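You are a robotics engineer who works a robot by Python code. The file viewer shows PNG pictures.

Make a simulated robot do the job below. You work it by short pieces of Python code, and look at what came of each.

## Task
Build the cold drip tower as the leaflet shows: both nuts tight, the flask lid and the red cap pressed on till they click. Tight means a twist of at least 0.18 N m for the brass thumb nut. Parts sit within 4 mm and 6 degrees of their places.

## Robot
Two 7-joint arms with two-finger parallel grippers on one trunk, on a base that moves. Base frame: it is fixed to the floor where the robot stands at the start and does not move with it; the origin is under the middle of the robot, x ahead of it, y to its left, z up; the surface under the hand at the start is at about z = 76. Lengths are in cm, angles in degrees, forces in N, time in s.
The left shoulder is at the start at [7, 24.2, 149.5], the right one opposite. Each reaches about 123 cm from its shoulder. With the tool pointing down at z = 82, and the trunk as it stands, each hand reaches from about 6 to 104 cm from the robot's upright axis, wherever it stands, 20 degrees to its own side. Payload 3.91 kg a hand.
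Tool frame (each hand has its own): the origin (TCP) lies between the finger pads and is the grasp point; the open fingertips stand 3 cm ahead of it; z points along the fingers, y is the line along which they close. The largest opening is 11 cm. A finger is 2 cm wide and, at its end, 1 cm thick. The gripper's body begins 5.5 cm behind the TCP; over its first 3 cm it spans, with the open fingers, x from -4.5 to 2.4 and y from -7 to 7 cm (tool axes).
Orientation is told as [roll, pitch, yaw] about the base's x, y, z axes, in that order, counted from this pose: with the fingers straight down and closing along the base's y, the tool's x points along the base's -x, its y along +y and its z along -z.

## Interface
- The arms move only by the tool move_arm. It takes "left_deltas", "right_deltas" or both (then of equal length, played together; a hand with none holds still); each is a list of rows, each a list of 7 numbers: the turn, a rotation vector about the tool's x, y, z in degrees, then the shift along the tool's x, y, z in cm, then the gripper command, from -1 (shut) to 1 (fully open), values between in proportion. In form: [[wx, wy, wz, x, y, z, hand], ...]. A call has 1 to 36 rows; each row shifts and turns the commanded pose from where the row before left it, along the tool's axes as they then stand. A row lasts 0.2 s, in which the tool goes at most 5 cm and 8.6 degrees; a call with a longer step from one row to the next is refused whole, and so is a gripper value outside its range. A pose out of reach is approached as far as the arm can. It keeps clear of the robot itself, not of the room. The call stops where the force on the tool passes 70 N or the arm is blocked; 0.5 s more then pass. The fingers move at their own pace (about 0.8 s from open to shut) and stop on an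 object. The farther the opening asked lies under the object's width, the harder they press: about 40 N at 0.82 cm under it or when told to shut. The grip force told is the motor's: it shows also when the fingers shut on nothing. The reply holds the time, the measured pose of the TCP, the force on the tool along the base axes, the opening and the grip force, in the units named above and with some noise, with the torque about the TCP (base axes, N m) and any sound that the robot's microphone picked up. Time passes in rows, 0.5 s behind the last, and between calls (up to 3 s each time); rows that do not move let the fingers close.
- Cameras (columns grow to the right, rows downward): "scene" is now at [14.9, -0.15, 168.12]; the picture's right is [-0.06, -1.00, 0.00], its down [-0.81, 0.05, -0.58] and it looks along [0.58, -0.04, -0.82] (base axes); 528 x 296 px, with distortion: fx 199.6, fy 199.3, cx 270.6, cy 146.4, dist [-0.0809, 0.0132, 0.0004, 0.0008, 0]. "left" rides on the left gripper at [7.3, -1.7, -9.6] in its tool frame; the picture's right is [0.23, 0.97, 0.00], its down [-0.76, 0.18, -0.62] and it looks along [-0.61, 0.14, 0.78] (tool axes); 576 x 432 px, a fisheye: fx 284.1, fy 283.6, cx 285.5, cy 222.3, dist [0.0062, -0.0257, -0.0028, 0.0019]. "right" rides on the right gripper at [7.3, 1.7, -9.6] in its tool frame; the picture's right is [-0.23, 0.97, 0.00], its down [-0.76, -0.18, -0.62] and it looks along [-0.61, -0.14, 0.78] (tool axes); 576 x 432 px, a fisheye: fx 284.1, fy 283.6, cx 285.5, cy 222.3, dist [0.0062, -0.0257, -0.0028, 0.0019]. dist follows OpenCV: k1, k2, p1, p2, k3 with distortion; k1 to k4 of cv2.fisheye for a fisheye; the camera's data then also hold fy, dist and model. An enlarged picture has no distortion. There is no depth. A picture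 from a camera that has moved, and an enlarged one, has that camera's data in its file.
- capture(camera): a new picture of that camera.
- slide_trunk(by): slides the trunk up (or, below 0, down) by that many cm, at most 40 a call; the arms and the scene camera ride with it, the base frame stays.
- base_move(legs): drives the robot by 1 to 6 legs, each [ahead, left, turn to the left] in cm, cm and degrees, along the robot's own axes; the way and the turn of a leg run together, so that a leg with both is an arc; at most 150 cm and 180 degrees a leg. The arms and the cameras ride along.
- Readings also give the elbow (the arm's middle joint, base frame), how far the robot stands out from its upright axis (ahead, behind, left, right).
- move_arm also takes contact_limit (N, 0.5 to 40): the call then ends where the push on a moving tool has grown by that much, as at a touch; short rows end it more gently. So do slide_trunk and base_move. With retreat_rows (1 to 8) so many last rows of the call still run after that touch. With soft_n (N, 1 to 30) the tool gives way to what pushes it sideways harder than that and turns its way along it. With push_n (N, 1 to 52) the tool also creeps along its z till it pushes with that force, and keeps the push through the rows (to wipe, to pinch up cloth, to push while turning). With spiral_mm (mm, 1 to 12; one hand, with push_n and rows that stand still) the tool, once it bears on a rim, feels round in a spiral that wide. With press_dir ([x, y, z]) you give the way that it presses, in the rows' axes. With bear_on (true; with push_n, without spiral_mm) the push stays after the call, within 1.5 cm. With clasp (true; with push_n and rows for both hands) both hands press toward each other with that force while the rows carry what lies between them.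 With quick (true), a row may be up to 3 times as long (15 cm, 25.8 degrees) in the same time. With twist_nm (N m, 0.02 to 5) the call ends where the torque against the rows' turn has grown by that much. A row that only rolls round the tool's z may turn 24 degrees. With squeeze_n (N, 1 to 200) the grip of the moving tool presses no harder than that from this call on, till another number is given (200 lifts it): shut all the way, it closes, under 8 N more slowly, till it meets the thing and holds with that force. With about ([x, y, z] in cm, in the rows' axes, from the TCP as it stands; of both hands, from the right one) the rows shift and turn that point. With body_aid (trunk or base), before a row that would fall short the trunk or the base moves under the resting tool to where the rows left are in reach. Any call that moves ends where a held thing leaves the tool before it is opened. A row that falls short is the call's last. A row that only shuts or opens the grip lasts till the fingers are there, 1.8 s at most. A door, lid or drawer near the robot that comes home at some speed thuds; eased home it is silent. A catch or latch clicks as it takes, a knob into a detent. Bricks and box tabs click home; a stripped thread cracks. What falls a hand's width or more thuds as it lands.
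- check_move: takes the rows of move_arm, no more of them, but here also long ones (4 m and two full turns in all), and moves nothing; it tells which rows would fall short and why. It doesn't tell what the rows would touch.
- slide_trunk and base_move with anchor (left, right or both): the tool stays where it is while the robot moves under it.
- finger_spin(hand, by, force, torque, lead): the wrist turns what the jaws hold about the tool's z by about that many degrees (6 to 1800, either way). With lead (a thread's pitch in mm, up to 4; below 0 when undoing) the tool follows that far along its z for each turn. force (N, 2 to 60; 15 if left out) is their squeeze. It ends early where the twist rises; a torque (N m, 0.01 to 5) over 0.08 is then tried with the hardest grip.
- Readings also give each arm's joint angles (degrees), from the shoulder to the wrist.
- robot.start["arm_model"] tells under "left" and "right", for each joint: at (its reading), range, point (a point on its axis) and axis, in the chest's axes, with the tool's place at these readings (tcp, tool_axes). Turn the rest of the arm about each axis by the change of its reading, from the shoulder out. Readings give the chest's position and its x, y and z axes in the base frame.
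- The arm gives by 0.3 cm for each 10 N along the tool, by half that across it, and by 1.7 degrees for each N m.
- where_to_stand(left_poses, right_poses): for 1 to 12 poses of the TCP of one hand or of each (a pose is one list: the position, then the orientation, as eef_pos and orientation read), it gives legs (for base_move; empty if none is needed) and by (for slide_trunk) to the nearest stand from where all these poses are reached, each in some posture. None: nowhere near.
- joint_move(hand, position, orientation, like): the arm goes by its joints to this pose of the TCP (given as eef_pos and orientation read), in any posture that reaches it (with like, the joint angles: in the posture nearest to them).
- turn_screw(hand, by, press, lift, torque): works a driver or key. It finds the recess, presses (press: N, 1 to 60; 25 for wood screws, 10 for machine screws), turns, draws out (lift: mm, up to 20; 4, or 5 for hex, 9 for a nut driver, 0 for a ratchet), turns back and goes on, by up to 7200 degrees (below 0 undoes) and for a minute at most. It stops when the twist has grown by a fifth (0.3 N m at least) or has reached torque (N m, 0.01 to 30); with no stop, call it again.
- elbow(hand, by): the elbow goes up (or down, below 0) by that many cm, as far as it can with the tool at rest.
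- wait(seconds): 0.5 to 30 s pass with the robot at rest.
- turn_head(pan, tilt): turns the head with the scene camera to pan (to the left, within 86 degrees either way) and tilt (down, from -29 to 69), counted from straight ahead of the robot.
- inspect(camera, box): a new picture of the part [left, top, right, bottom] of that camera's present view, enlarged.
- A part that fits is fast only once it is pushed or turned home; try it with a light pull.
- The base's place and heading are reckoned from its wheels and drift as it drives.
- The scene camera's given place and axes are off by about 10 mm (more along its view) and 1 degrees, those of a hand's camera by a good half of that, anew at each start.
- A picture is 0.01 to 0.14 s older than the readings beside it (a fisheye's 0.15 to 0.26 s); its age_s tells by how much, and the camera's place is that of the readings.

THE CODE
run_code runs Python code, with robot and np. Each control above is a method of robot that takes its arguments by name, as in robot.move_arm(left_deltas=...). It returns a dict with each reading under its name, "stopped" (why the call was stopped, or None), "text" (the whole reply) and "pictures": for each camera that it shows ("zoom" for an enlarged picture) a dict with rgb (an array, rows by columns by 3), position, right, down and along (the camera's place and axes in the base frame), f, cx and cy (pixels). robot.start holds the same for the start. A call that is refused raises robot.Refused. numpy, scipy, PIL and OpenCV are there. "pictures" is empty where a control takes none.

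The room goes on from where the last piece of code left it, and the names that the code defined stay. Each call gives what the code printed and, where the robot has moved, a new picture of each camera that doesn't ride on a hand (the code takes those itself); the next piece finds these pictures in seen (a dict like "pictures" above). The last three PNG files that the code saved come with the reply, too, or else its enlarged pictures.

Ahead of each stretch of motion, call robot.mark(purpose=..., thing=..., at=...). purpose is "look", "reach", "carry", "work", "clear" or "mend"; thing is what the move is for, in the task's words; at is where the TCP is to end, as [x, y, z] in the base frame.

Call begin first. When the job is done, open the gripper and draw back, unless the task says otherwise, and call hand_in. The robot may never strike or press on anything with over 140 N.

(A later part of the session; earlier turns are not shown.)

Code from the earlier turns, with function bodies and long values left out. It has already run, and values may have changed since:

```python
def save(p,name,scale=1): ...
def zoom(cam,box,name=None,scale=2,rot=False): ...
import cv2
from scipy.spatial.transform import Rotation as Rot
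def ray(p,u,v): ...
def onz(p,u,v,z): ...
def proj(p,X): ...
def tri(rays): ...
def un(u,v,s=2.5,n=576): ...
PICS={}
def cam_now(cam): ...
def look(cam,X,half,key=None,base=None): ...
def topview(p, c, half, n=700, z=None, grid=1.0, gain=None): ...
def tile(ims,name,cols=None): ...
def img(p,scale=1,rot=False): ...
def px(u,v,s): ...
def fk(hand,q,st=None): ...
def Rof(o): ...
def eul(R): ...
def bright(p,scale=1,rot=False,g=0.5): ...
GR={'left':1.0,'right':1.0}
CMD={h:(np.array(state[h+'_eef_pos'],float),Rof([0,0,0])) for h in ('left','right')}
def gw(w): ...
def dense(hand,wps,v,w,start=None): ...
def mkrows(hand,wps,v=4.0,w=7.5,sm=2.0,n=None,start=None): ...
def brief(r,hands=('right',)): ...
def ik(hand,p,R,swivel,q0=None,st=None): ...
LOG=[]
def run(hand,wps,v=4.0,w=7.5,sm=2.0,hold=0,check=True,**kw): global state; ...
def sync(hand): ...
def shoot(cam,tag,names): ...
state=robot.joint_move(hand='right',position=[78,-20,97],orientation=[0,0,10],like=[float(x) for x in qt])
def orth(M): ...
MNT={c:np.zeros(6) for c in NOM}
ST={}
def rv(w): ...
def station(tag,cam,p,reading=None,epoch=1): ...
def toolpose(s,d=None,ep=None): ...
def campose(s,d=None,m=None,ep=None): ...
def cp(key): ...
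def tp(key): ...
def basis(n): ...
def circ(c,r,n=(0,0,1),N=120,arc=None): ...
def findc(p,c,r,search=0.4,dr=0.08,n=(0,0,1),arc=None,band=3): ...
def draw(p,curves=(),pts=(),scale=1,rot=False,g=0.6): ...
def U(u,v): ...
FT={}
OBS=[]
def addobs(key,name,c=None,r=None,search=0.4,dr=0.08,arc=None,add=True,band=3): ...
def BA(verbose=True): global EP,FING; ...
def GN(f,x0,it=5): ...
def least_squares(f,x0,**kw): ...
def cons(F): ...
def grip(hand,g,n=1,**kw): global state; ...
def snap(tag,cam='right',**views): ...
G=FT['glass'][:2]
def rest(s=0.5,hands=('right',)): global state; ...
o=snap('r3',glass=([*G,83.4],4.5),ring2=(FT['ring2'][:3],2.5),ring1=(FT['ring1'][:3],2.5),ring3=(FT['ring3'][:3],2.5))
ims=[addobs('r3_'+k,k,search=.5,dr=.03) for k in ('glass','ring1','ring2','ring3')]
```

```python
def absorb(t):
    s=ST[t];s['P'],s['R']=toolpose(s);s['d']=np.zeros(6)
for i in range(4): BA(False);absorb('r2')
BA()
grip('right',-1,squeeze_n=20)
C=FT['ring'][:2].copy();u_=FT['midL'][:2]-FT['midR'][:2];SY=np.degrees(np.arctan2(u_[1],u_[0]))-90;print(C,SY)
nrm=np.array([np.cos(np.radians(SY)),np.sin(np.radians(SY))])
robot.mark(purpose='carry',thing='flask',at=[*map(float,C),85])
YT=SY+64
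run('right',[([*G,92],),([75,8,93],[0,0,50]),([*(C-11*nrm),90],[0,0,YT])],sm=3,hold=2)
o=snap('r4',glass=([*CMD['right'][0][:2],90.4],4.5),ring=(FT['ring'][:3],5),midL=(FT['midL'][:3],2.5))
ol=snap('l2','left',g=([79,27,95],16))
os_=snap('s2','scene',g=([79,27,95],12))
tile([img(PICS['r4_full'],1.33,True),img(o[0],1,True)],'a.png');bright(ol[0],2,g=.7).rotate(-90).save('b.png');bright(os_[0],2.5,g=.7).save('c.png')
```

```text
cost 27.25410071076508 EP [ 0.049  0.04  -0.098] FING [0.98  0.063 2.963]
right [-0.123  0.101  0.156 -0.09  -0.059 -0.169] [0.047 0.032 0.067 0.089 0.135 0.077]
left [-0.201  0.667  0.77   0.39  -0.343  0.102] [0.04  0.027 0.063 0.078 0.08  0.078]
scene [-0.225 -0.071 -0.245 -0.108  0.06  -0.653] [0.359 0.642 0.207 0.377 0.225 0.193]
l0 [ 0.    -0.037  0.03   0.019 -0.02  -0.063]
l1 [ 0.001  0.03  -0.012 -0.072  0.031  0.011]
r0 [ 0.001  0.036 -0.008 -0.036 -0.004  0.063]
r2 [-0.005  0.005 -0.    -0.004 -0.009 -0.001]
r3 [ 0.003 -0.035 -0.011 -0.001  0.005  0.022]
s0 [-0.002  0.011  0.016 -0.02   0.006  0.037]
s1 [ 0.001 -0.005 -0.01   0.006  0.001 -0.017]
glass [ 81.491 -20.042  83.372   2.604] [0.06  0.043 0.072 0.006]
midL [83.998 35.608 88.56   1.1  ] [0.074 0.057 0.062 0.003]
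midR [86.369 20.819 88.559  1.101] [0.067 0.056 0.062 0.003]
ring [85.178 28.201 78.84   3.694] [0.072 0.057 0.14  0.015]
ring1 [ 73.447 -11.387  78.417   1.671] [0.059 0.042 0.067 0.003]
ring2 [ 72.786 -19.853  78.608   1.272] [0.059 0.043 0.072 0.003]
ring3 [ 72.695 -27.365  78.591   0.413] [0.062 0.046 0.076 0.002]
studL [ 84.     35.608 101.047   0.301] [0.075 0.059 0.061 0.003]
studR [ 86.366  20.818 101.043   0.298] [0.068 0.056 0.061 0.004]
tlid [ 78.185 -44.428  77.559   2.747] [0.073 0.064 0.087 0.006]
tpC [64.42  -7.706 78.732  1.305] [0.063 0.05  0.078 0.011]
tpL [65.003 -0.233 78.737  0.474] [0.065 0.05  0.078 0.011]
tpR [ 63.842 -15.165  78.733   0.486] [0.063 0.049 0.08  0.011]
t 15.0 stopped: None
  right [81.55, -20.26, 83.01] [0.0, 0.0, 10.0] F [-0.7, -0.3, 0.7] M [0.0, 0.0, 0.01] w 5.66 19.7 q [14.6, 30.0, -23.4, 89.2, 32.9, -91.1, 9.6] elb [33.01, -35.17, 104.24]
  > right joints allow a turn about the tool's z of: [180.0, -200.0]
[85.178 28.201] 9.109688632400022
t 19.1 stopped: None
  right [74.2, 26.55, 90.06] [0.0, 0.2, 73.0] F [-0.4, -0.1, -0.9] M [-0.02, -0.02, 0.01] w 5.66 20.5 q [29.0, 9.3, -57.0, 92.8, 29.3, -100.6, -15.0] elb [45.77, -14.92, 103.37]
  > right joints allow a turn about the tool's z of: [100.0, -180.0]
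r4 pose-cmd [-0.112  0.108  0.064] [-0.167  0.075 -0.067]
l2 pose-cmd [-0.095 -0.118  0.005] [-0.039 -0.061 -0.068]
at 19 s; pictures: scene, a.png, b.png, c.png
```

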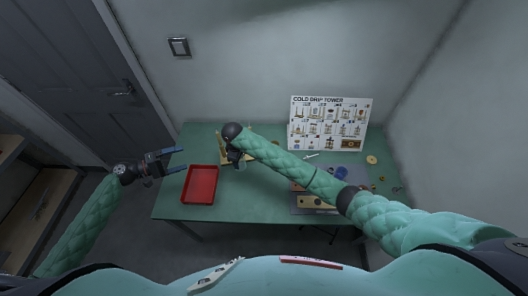

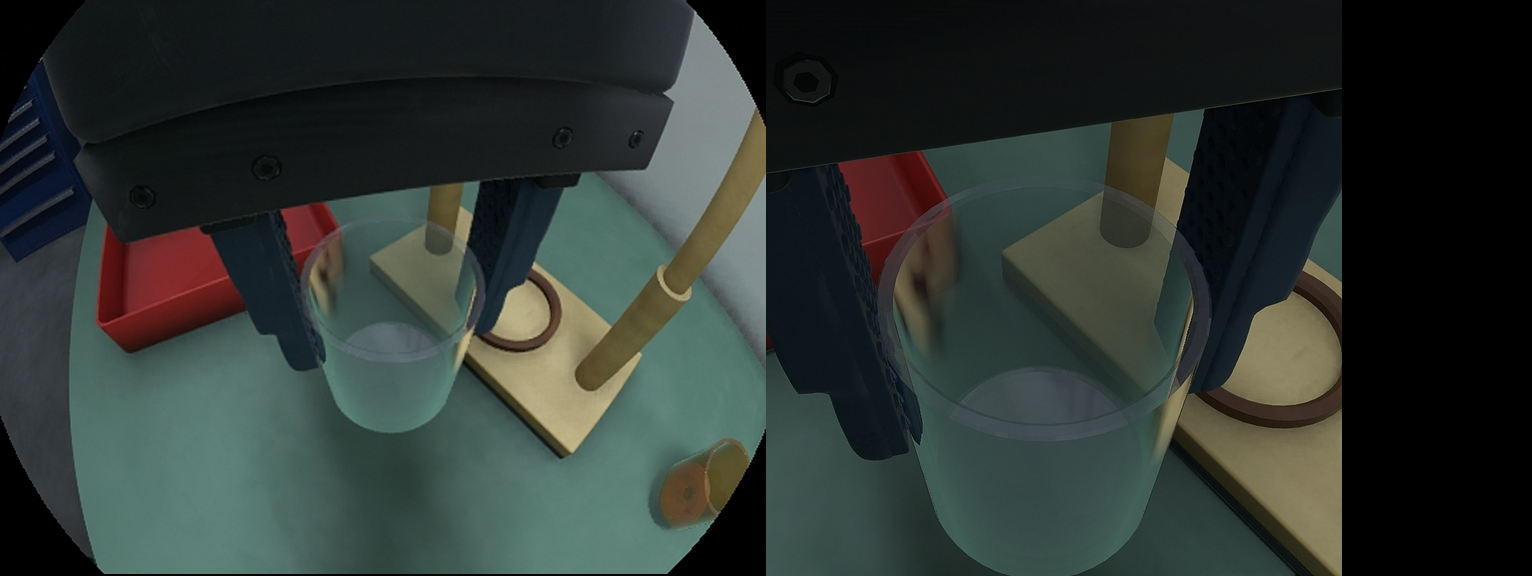

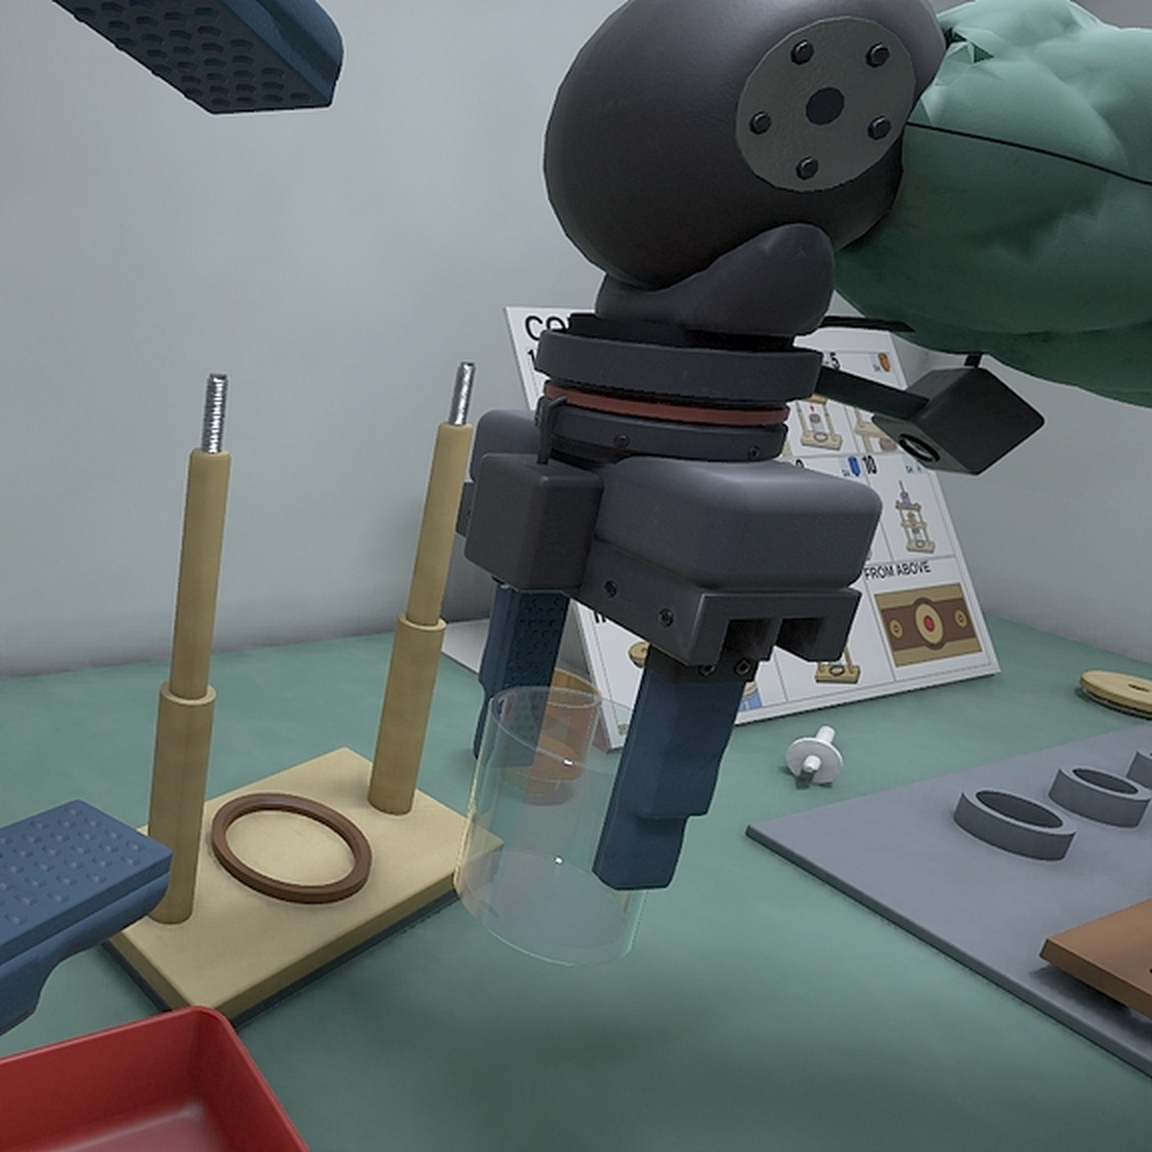

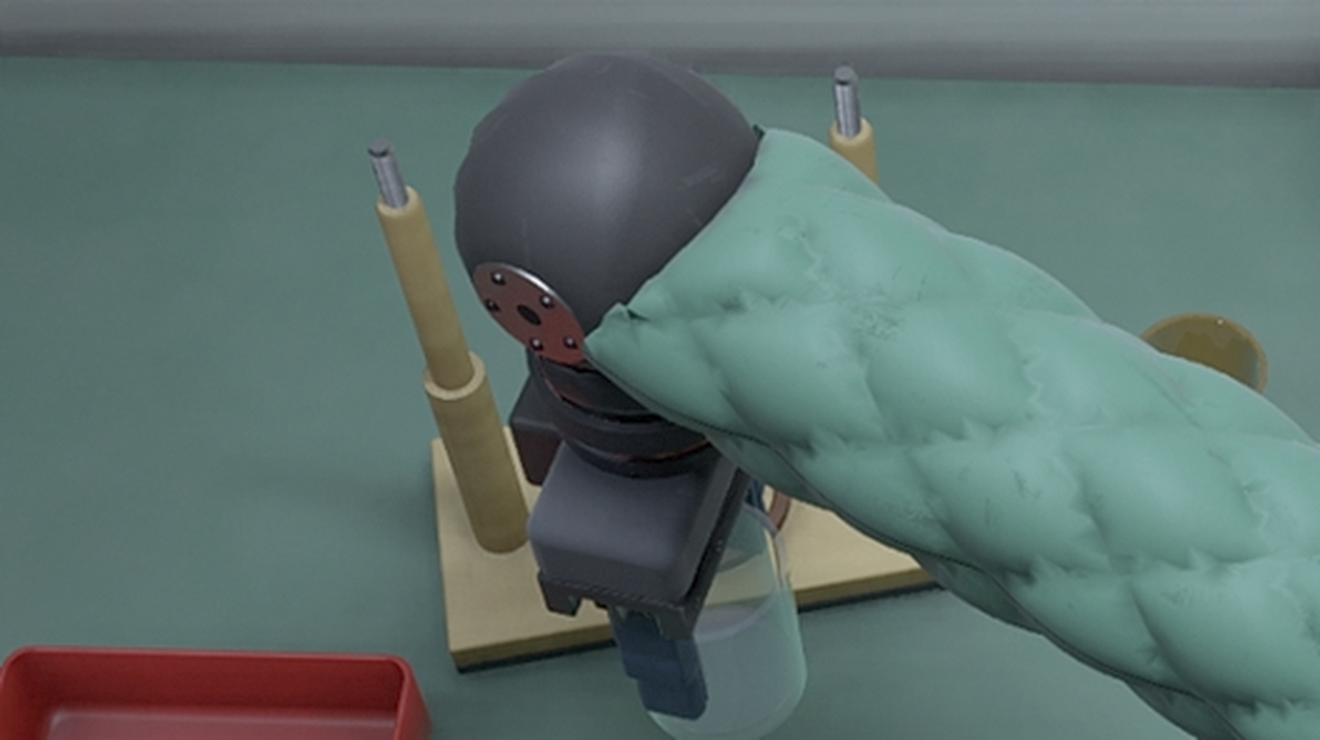

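```python
def UL(u,v,s=2,n=576): # pixel of a picture shown rotated by -90
    return v/s-.5, n-u/s-.5
P,t,T=fk('right',state['right_joint angles']);print(P[5],P[3],t)
Pt,Rt=toolpose(ST['r4']);W=Pt-20*Rt[:,2];E=np.array(state['right_elbow']);ax=(E-W)/np.linalg.norm(E-W)
print(np.linalg.norm(E-W))
for key,uv in [('l2_g',UL(545,150)),('l2_g',UL(600,270)),('l2_g',UL(620,8)),('s2_g',px(455,200,2.5)),('s2_g',px(610,52,2.5))]:
    o,d=ray(cp(key),*uv);print('sphere',np.linalg.norm(np.cross(W-o,d)))
for key,uv in [('l2_g',UL(840,292)),('l2_g',UL(900,345)),('l2_g',UL(1040,388)),('l2_g',UL(1150,408)),('l2_g',UL(1140,25)),('s2_g',px(790,130,2.5)),('s2_g',px(900,200,2.5)),('s2_g',px(1010,245,2.5)),('s2_g',px(760,480,2.5)),('s2_g',px(900,565,2.5))]:
    o,d=ray(cp(key),*uv);X,dd=tri([(o,d),(W,ax)]);print('forearm along',round((X-W)@ax,1),'r',round(2*dd[0],2))
for sw in (20,30,40):
    q,E2,_=ik('right',[*C,85],Rof([0,0,YT]),sw);W2=np.r_[C,105];a2=(E2-W2)/np.linalg.norm(E2-W2);v=FT['studR'][:3]-W2
    print(sw,q,E2,'along',v@a2,'dist',np.linalg.norm(np.cross(v,a2)))
for sw in (30,35,40): print(sw,ik('right',Pt,Rt,sw)[1])
f=findc(tp('r4_glass'),[0,0,-.35],2.6,search=.15,dr=.02);print(f['c'],f['r'],f['rms'],f['n'])
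look('right',FT['midR'][:3],2.5,'r4_midR',cp('r4_full'));look('right',[87,8.5,82],5,'r4_cup',cp('r4_full'))
im=addobs('r4_midR','midR',dr=.02)
tile([draw(tp('r4_glass'),pts=[f['pts']]),im],'a.png')
o=snap('s2','scene',right=([56,-46,77],11),plates=([58,-12,78],11));bright(o[0],2.5,g=.6).save('b.png')
```

```text
[ 73.321  26.21  109.721] [ 45.542 -14.962 103.487] [73.487 26.202 90.727]
50.802867494115304
sphere 4.6670408219510024
sphere 5.47808444130371
sphere 3.7258295707097164
sphere 3.924888280002989
sphere 3.729047804316842
forearm along 4.8 r 4.68
forearm along 6.7 r 5.77
forearm along 10.5 r 6.21
forearm along 13.3 r 6.19
forearm along 8.0 r 2.53
forearm along 3.8 r 3.99
forearm along 7.4 r 3.86
forearm along 10.7 r 4.31
forearm along 8.2 r 4.48
forearm along 12.6 r 4.45
20 [ 29.486  -3.362 -42.191  70.542  17.311 -95.096 -32.339] [ 46.568  -3.634 104.107] along 3.849922669803846 dist 7.534161305118676
30 [ 33.497   0.471 -50.413  70.541  25.714 -92.9   -26.757] [ 49.49   -6.88  105.826] along 4.262257572115741 dist 7.308806436345073
40 [ 38.024   3.682 -58.899  70.541  33.854 -89.924 -21.56 ] [ 52.523  -9.597 108.16 ] along 4.550670165205729 dist 7.132803949536507
30 [ 44.265 -12.745 102.518]
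35 [ 46.32  -14.461 103.918]
40 [ 48.386 -15.991 105.503]
[ 0.068 -0.016 -0.35 ] 2.6023434905313576 0.24419245010140156 91
r4_midR midR [86.281 20.96  88.559] 1.094 rms 0.23 92
at 19 s; pictures: a.png, b.png
```

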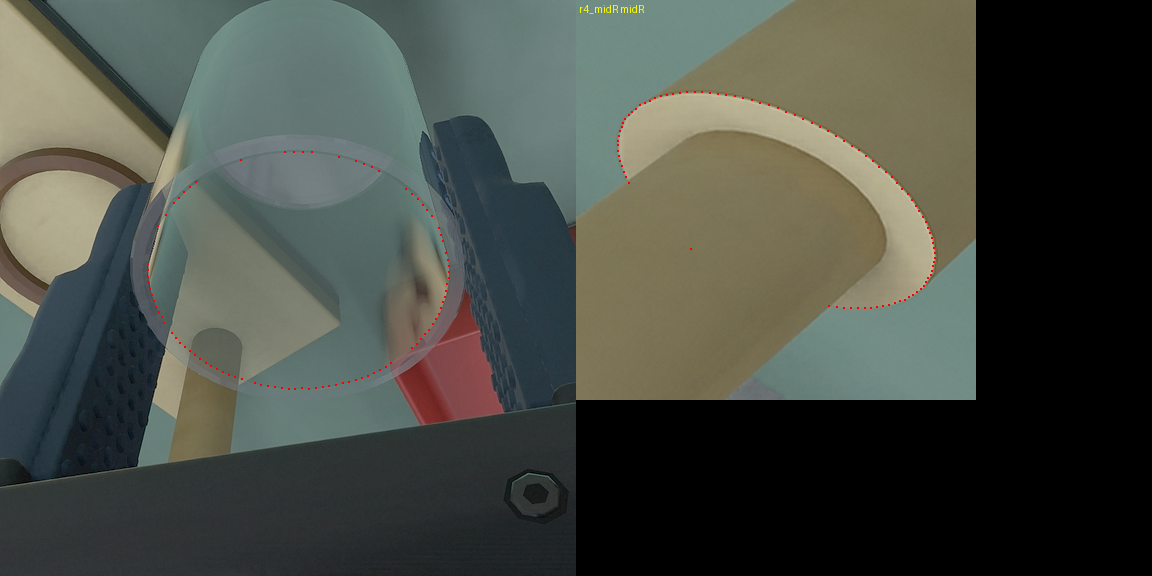

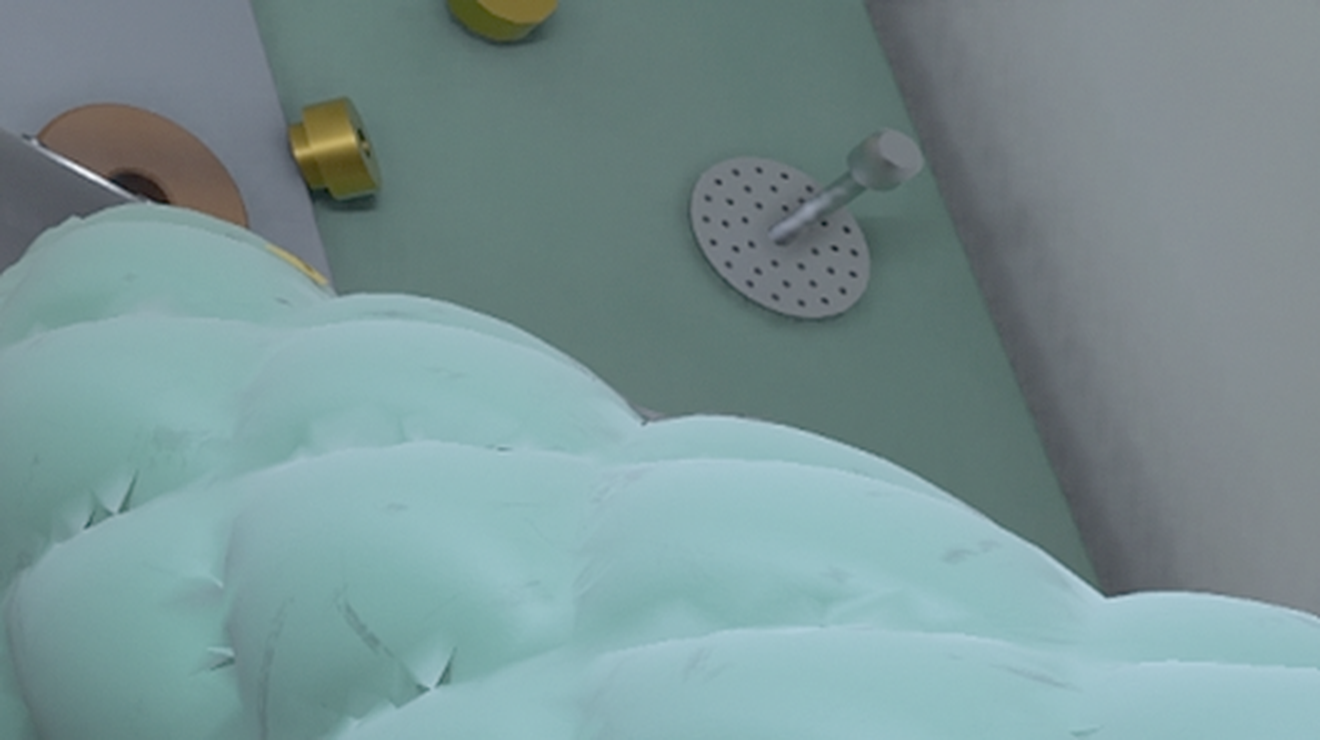

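```python
BA(False);C=FT['ring'][:2].copy();print(C,MNT['right'],FT['midR'])
f=findc(tp('r4_glass'),[0,0,-.35],2.6,search=.15,dr=.02);off=f['c'];print(off)
RT=Rof([0,0,YT]);tg=C-(RT@[off[0],off[1],0])[:2]
run('right',[([*(tg-2*nrm),89],),([*tg,88],),([*tg,86.3],None,None,1.2)],v=2.5,hold=2)
o=snap('r5',glass=([*C,83],6),midR=(FT['midR'][:3],2.5))
ol=snap('l2','left',g=([*C,81],6),w=([*C,97],12))
tile([draw(cp('r5_glass'),[circ([*C,78.6],3.7,N=300),circ([*C,79.4],2.87,N=300)],scale=1.4,rot=True),draw(cp('l2_g'),[circ([*C,78.6],3.7,N=300),circ([*C,79.4],2.87,N=300)],scale=1.4,rot=-90)],'a.png')
if np.linalg.norm(state['right_contact_force'])<2.5:
    run('right',[([*tg,84.4],)],v=.25,sm=.01,contact_limit=3)
    rest()
ol=snap('l3','left',g=([*C,81],6),w=([*C,97],12))
tile([bright(p,1.4,g=.7).rotate(-90) for p in ol],'b.png')
```

```text
[85.138 28.252] [-0.093  0.118  0.099 -0.059 -0.047 -0.157] [86.332 20.867 88.589  1.101]
[ 0.056 -0.016 -0.35 ]
t 21.2 stopped: None
  right [85.06, 28.3, 86.34] [0.0, 0.2, 72.9] F [0.8, -0.3, -1.7] M [0.0, -0.01, -0.03] w 5.66 20.0 q [35.7, 3.4, -55.7, 73.5, 30.5, -92.4, -22.4] elb [51.21, -9.79, 106.52]
  > right joints allow a turn about the tool's z of: [110.0, -170.0]
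r5 pose-cmd [-0.079 -0.009  0.003] [-0.175  0.078 -0.121]
l2 pose-cmd [-0.095 -0.108 -0.005] [-0.043 -0.059 -0.067]
t 22.8 stopped: stopped in row 5 (right hand): the force on the tool changed by as much as was asked; the commanded pose now lies on the row's line, as far along as the tool got
  right [85.2, 28.35, 85.4] [0.0, 0.1, 72.9] F [0.9, 1.4, 0.0] M [0.02, -0.01, 0.0] w 5.66 20.0 q [35.5, 3.3, -55.8, 72.6, 30.3, -91.5, -22.6] elb [50.85, -9.52, 106.66]
  > right joints allow a turn about the tool's z of: [110.0, -170.0]
  > stopped in row 5 (right hand): the force on the tool changed by as much as was asked; the commanded pose now lies on the row's line, as far along as the tool got
t 23.3 stopped: None
  right [85.19, 28.34, 85.41] [0.0, 0.1, 72.9] F [0.3, 0.1, 0.2] M [0.04, 0.0, -0.03] w 5.66 20.4 q [35.5, 3.3, -55.8, 72.6, 30.3, -91.5, -22.6] elb [50.85, -9.52, 106.66]
l3 pose-cmd [-0.095 -0.108 -0.005] [-0.043 -0.059 -0.067]
at 23 s; pictures: scene, a.png, b.png
```

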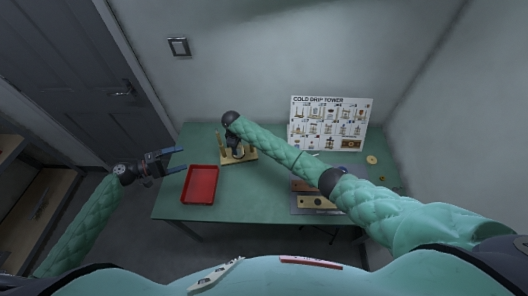

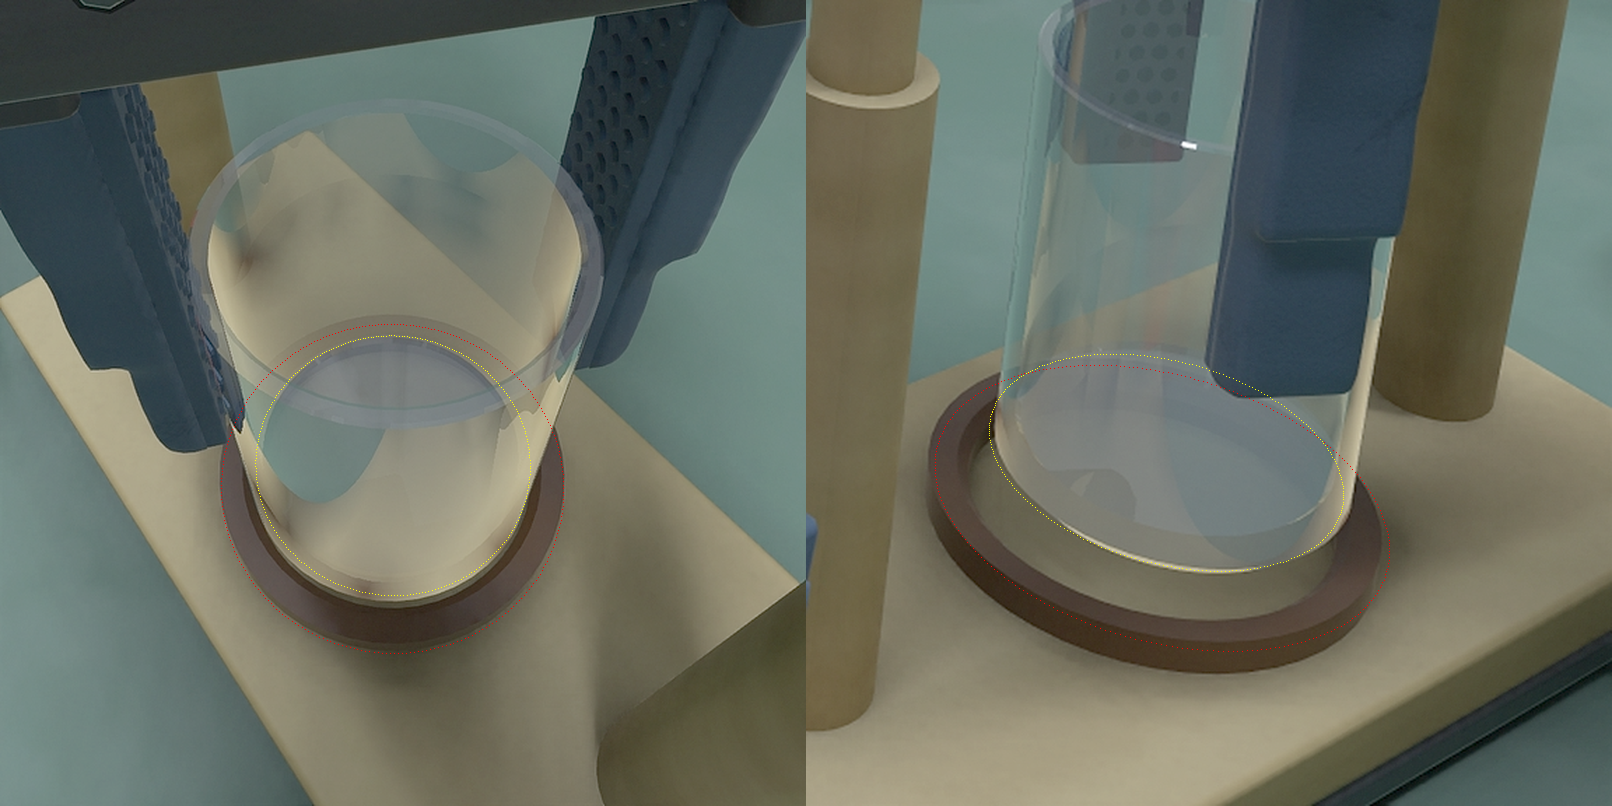

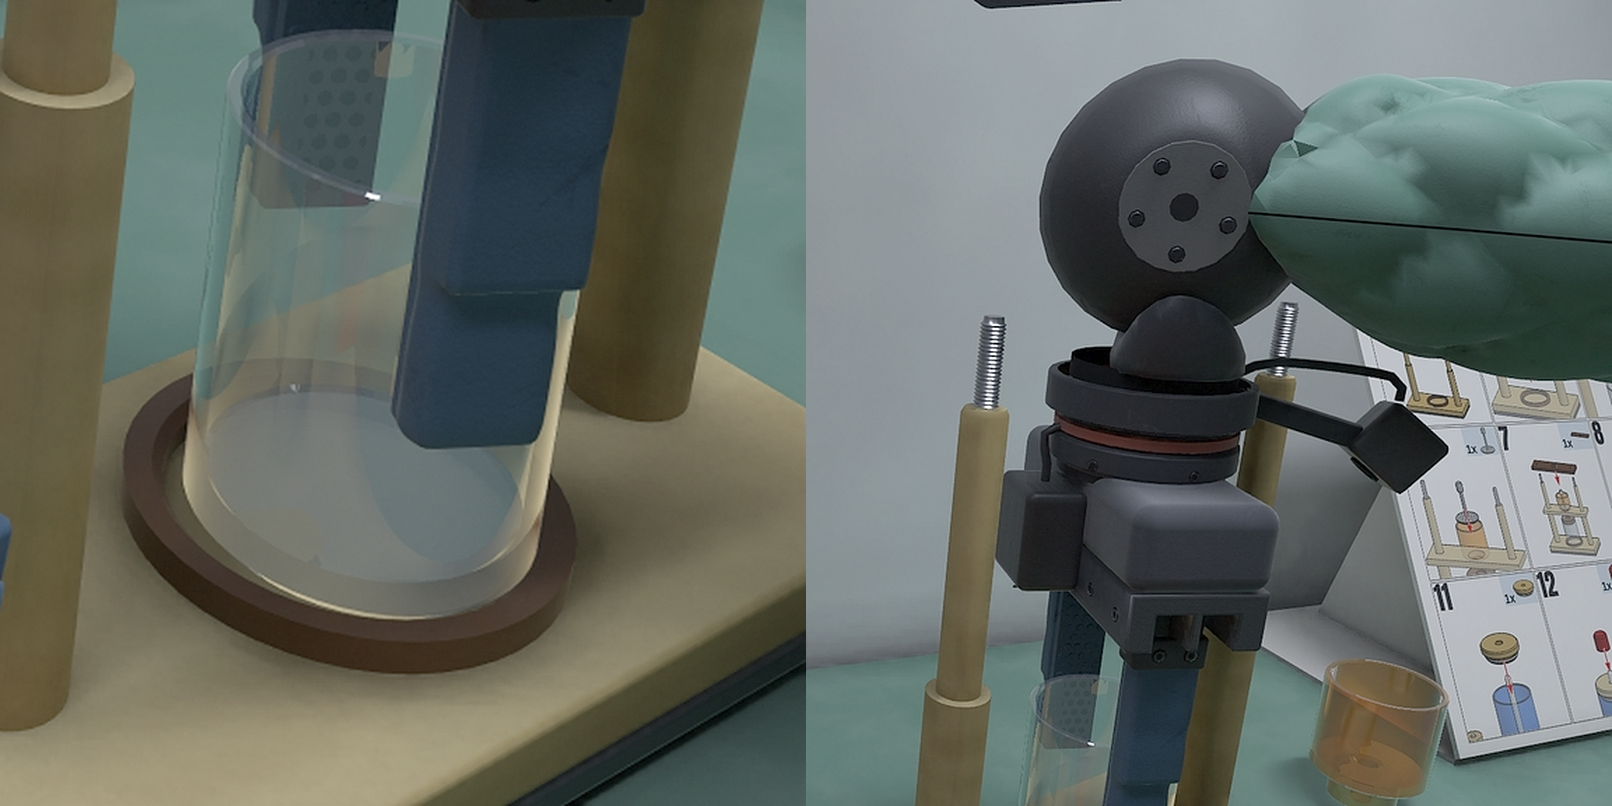

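```python
CMD['right']=(np.r_[tg,85.4],RT)
tg=tg-(RT@[.12,0,0])[:2]
run('right',[([*tg,85.35],),([*tg,84.5],)],v=.15,sm=.01,contact_limit=6)
rest()
ol=snap('l3','left',g=([*C,81],6))
o=snap('r6',glass=([*C,83],6))
tile([draw(cp('r6_glass'),[circ([*C,78.85],3.7,N=300),circ([*C,85.45],2.6,N=300)],scale=1.4,rot=True),draw(cp('l3_g'),[circ([*C,78.85],3.7,N=300),circ([*C,78.2],3.7,N=300),circ([*C,78.2],2.87,N=300),circ([*C,85.45],2.87,N=300)],scale=1.4,rot=-90)],'a.png')
```

```text
t 24.9 stopped: stopped in row 5 (right hand): the force on the tool changed by as much as was asked; the commanded pose now lies on the row's line, as far along as the tool got
  right [85.22, 28.46, 85.23] [0.0, 0.2, 72.9] F [0.7, -0.2, -0.9] M [-0.02, -0.02, -0.01] w 5.66 20.0 q [35.6, 3.1, -55.9, 72.3, 30.2, -91.3, -22.7] elb [51.19, -9.22, 106.66]
  > right joints allow a turn about the tool's z of: [110.0, -170.0]
  > stopped in row 5 (right hand): the force on the tool changed by as much as was asked; the commanded pose now lies on the row's line, as far along as the tool got
t 25.4 stopped: None
  right [85.21, 28.44, 85.23] [0.0, 0.1, 72.9] F [0.5, -0.4, 0.1] M [0.04, -0.04, 0.02] w 5.66 20.5 q [35.5, 3.1, -55.9, 72.3, 30.2, -91.3, -22.7] elb [51.19, -9.22, 106.66]
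l3 pose-cmd [-0.095 -0.108 -0.005] [-0.043 -0.059 -0.067]
r6 pose-cmd [-0.036  0.089  0.011] [ 0.085 -0.012  0.074]
at 25 s; pictures: scene, a.png
```

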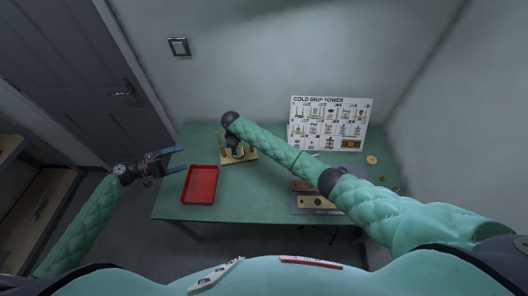

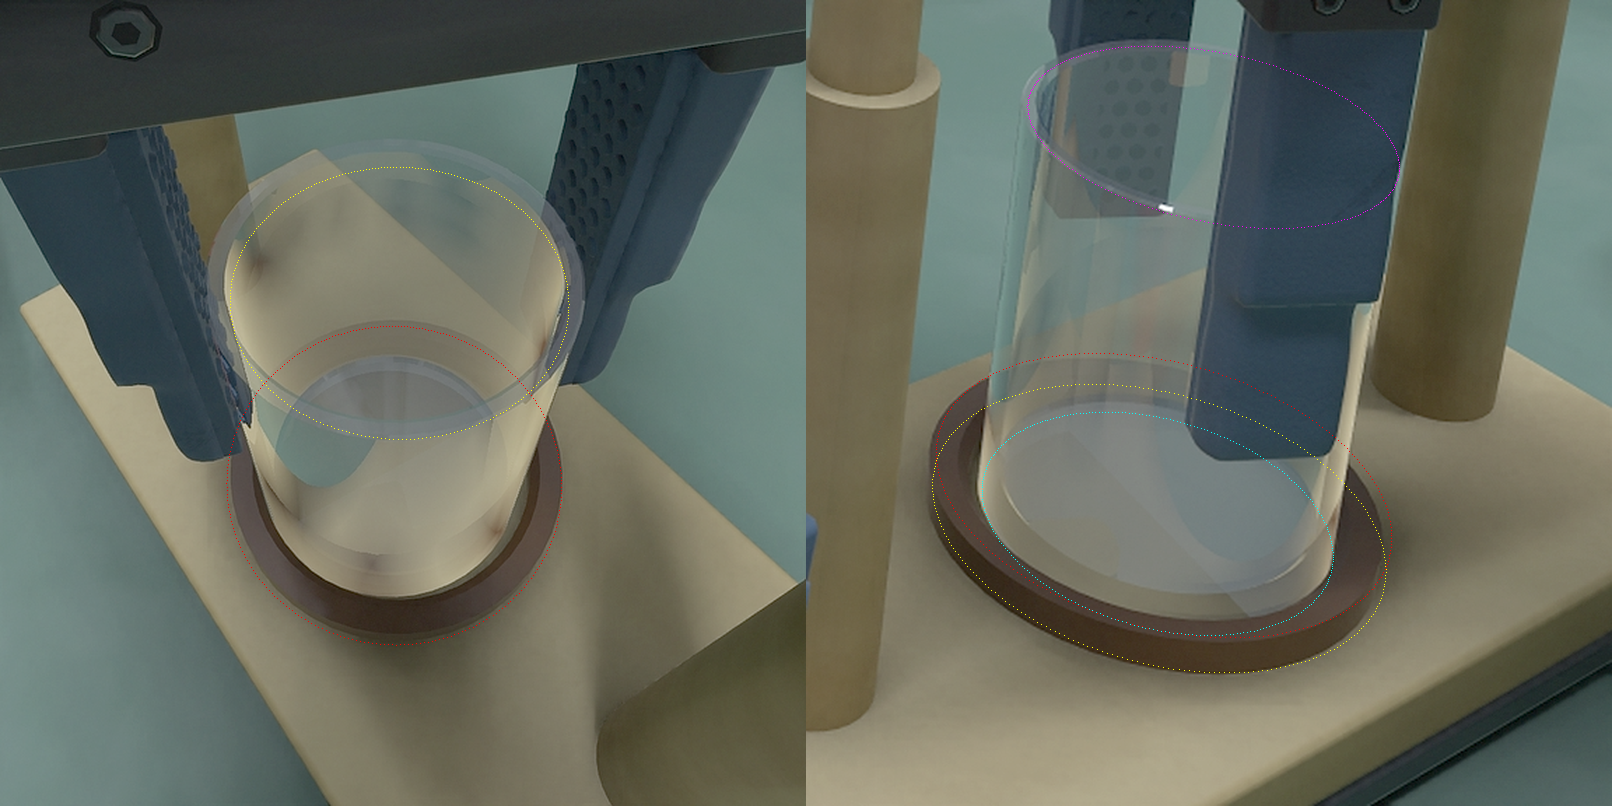

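```python
CMD['right']=(np.r_[tg,85.23],RT)
robot.mark(purpose='clear',thing='flask',at=[75,26,92])
grip('right',gw(8.2))
o=snap('r6',glass=([*C,85],4.5),midR=(FT['midR'][:3],2.5))
ol=snap('l3','left',g=([*C,83],5),midL=(FT['midL'][:3],3),studR=(FT['studR'][:3],3),studL=(FT['studL'][:3],3))
ST['l3']=ST['l1']
ims=[addobs('r6_glass','flask',[*C,85.6],2.6,search=.3,dr=.02),addobs('r6_midR','midR',dr=.02,add=False),addobs('l3_midL','midL',dr=.02,add=False)]
print(tri([ray(cp('r0_wide'),*un(638,1198)),ray(cp('s1_right'),*px(286,326,2.5))]))
ims+=[addobs('r0_wide','blid',onz(cp('r0_wide'),*un(638,1198),78.3),1.0,search=.2,dr=.2),addobs('s1_right','blid',onz(cp('s1_right'),*px(286,326,2.5),78.3),1.0,search=.2,dr=.2)]
tile(ims,'a.png',3)
tile([draw(cp('l3_g'),[circ([*C,78.85],3.7,N=300),circ([*C,78.2],3.7,N=300),circ([*C,78.2],2.87,N=300),circ([*C,85.6],2.87,N=300)],scale=1.4,rot=-90),bright(look('left',[60.4,-33.3,77.5],6),1.4).rotate(-90)],'b.png')
x=zoom('scene',[296,96,372,152]);bright(x,2.5,g=.8).save('c.png')
```

```text
t 25.9 stopped: None
  right [85.2, 28.44, 85.27] [0.0, 0.2, 72.9] F [-0.6, 0.0, 0.0] M [0.02, -0.01, -0.01] w 8.17 0.1 q [35.6, 3.0, -55.9, 72.3, 30.2, -91.4, -22.7] elb [51.19, -9.22, 106.66]
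  > right joints allow a turn about the tool's z of: [110.0, -170.0]
r6 pose-cmd [-0.004  0.124  0.052] [-0.181  0.086 -0.136]
l3 pose-cmd [-0.105 -0.113  0.005] [-0.02  -0.108 -0.069]
r6_glass flask [85.173 28.467 85.6  ] 2.617 rms 0.22 99
r6_midR midR [86.404 20.982 88.589] 1.09 rms 0.15 86
l3_midL midL [83.902 35.942 88.59 ] 1.09 rms 0.25 95
(array([ 60.686, -33.319,  78.327]), [0.04892434963166307, 0.0489243496316609])
r0_wide blid [ 60.677 -33.376  78.3  ] 0.954 rms 0.18 117
s1_right blid [ 60.687 -33.278  78.3  ] 0.9 rms 0.16 120
at 26 s; pictures: scene, a.png, b.png, c.png
```

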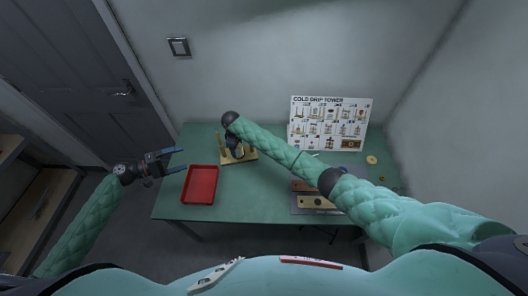

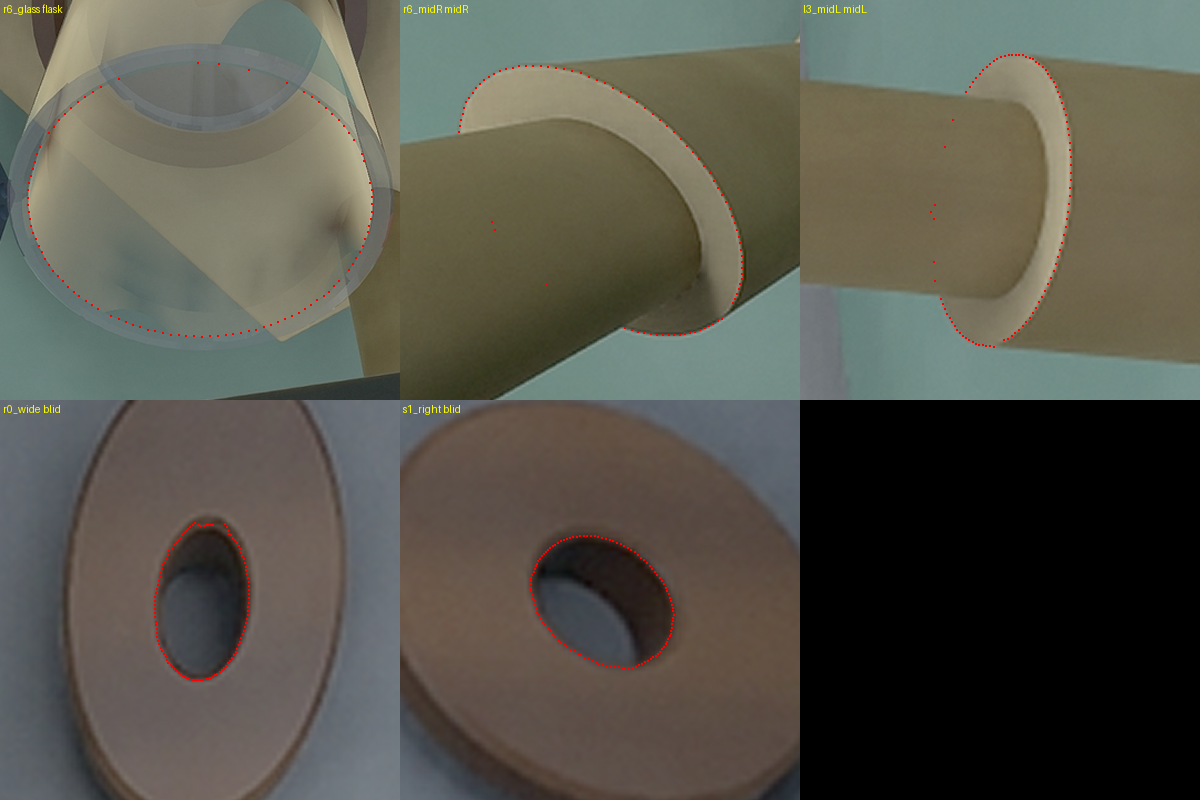

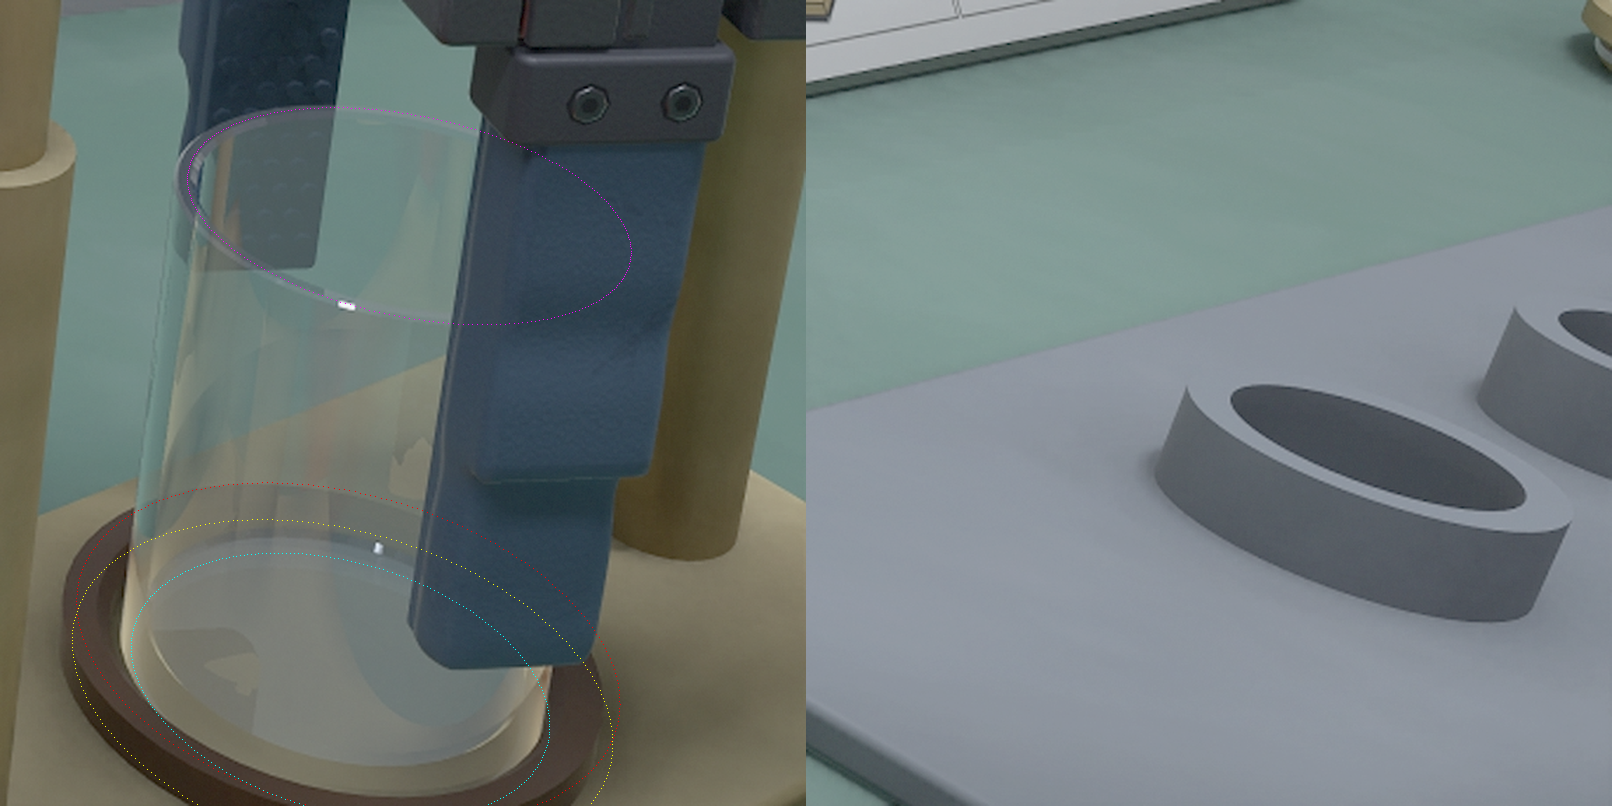

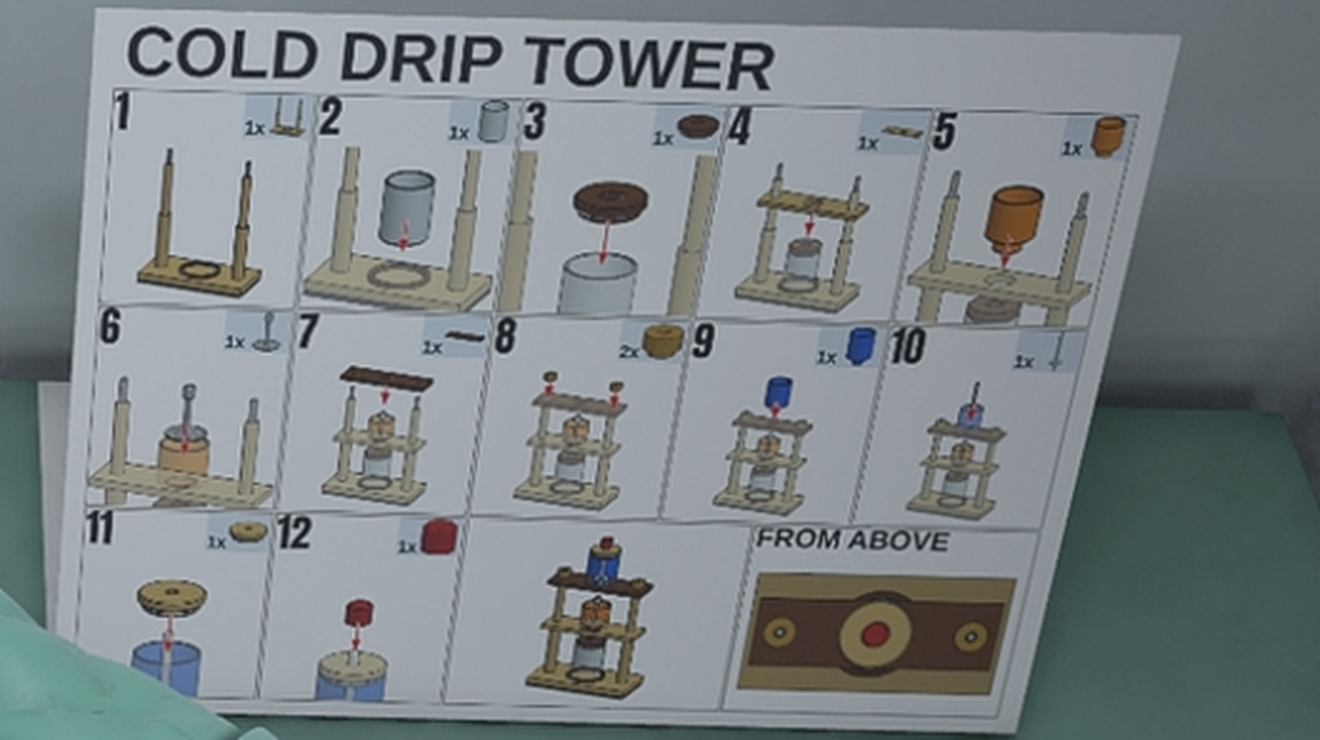

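```python
def shiftcheck(k1,k2,X,half=25):
    p,q=cp(k1),cp(k2);c=proj(p,X)[0];u,v=np.meshgrid(np.arange(-half,half)+c[0],np.arange(-half,half)+c[1])
    A=cv2.remap(p['rgb'],u.astype('f'),v.astype('f'),cv2.INTER_CUBIC).mean(2)
    B=cv2.remap(q['rgb'],((u-p['cx'])/p['f']*q['f']+q['cx']).astype('f'),((v-p['cy'])/p['f']*q['f']+q['cy']).astype('f'),cv2.INTER_CUBIC).mean(2)
    s,_=cv2.phaseCorrelate(A,B,cv2.createHanningWindow(A.shape,cv2.CV_64F));return np.array(s)/p['f']*((np.array(X)-p['position'])@p['along'])
look('left',[87,8.5,80],6,'l3_cup');look('left',[78,-15,80],12,'l3_far')
print('cup',shiftcheck('l1_cup','l3_cup',[87.3,8.7,81],70),'far',shiftcheck('l1_far','l3_far',[81.5,-7.5,77.3],50),'midL',shiftcheck('l1_midL','l3_midL',FT['midL'][:3],80),'studL',shiftcheck('l1_studL','l3_studL',FT['studL'][:3],60),'studR',shiftcheck('l1_studR','l3_studR',FT['studR'][:3],60))
B=np.array([60.68,-33.32])
robot.mark(purpose='reach',thing='brown lid',at=[*map(float,B),80.4])
run('right',[([*tg,90.5],None,None,3),([*(tg-10*nrm),93],None,None,3),([66,0,95],[0,0,45]),([*(B+[0,3]),94],[0,0,0]),([*B,88],[0,0,-5],gw(8))],hold=2)
o=snap('r7',blid=([*B,78.3],4),nut2=([62,-40,77],2.5),nut1=([66.9,-46.3,77.5],2.5),tank=([67.6,-21.8,81],6),ring3=(FT['ring3'][:3],2.5),filt=([59.7,-51.6,79],4.5))
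tile([bright(p,1,True,.7) for p in o],'a.png',3)
```

```text
cup [0.03  0.259] far [ 0.001 -0.   ] midL [0.077 0.211] studL [0.101 0.234] studR [0.082 0.254]
t 31.4 stopped: None
  right [60.65, -33.39, 88.13] [0.0, -0.1, -4.6] F [-0.5, -1.5, 0.2] M [0.02, 0.04, -0.01] w 8.17 0.1 q [-13.9, 43.8, -4.4, 112.1, 40.7, -89.3, 22.7] elb [11.82, -46.79, 110.52]
  > right joints allow a turn about the tool's z of: [190.0, -220.0]
r7 pose-cmd [-0.002 -0.053  0.163] [ 0.051 -0.053  0.335]
at 31 s; pictures: scene, a.png
```

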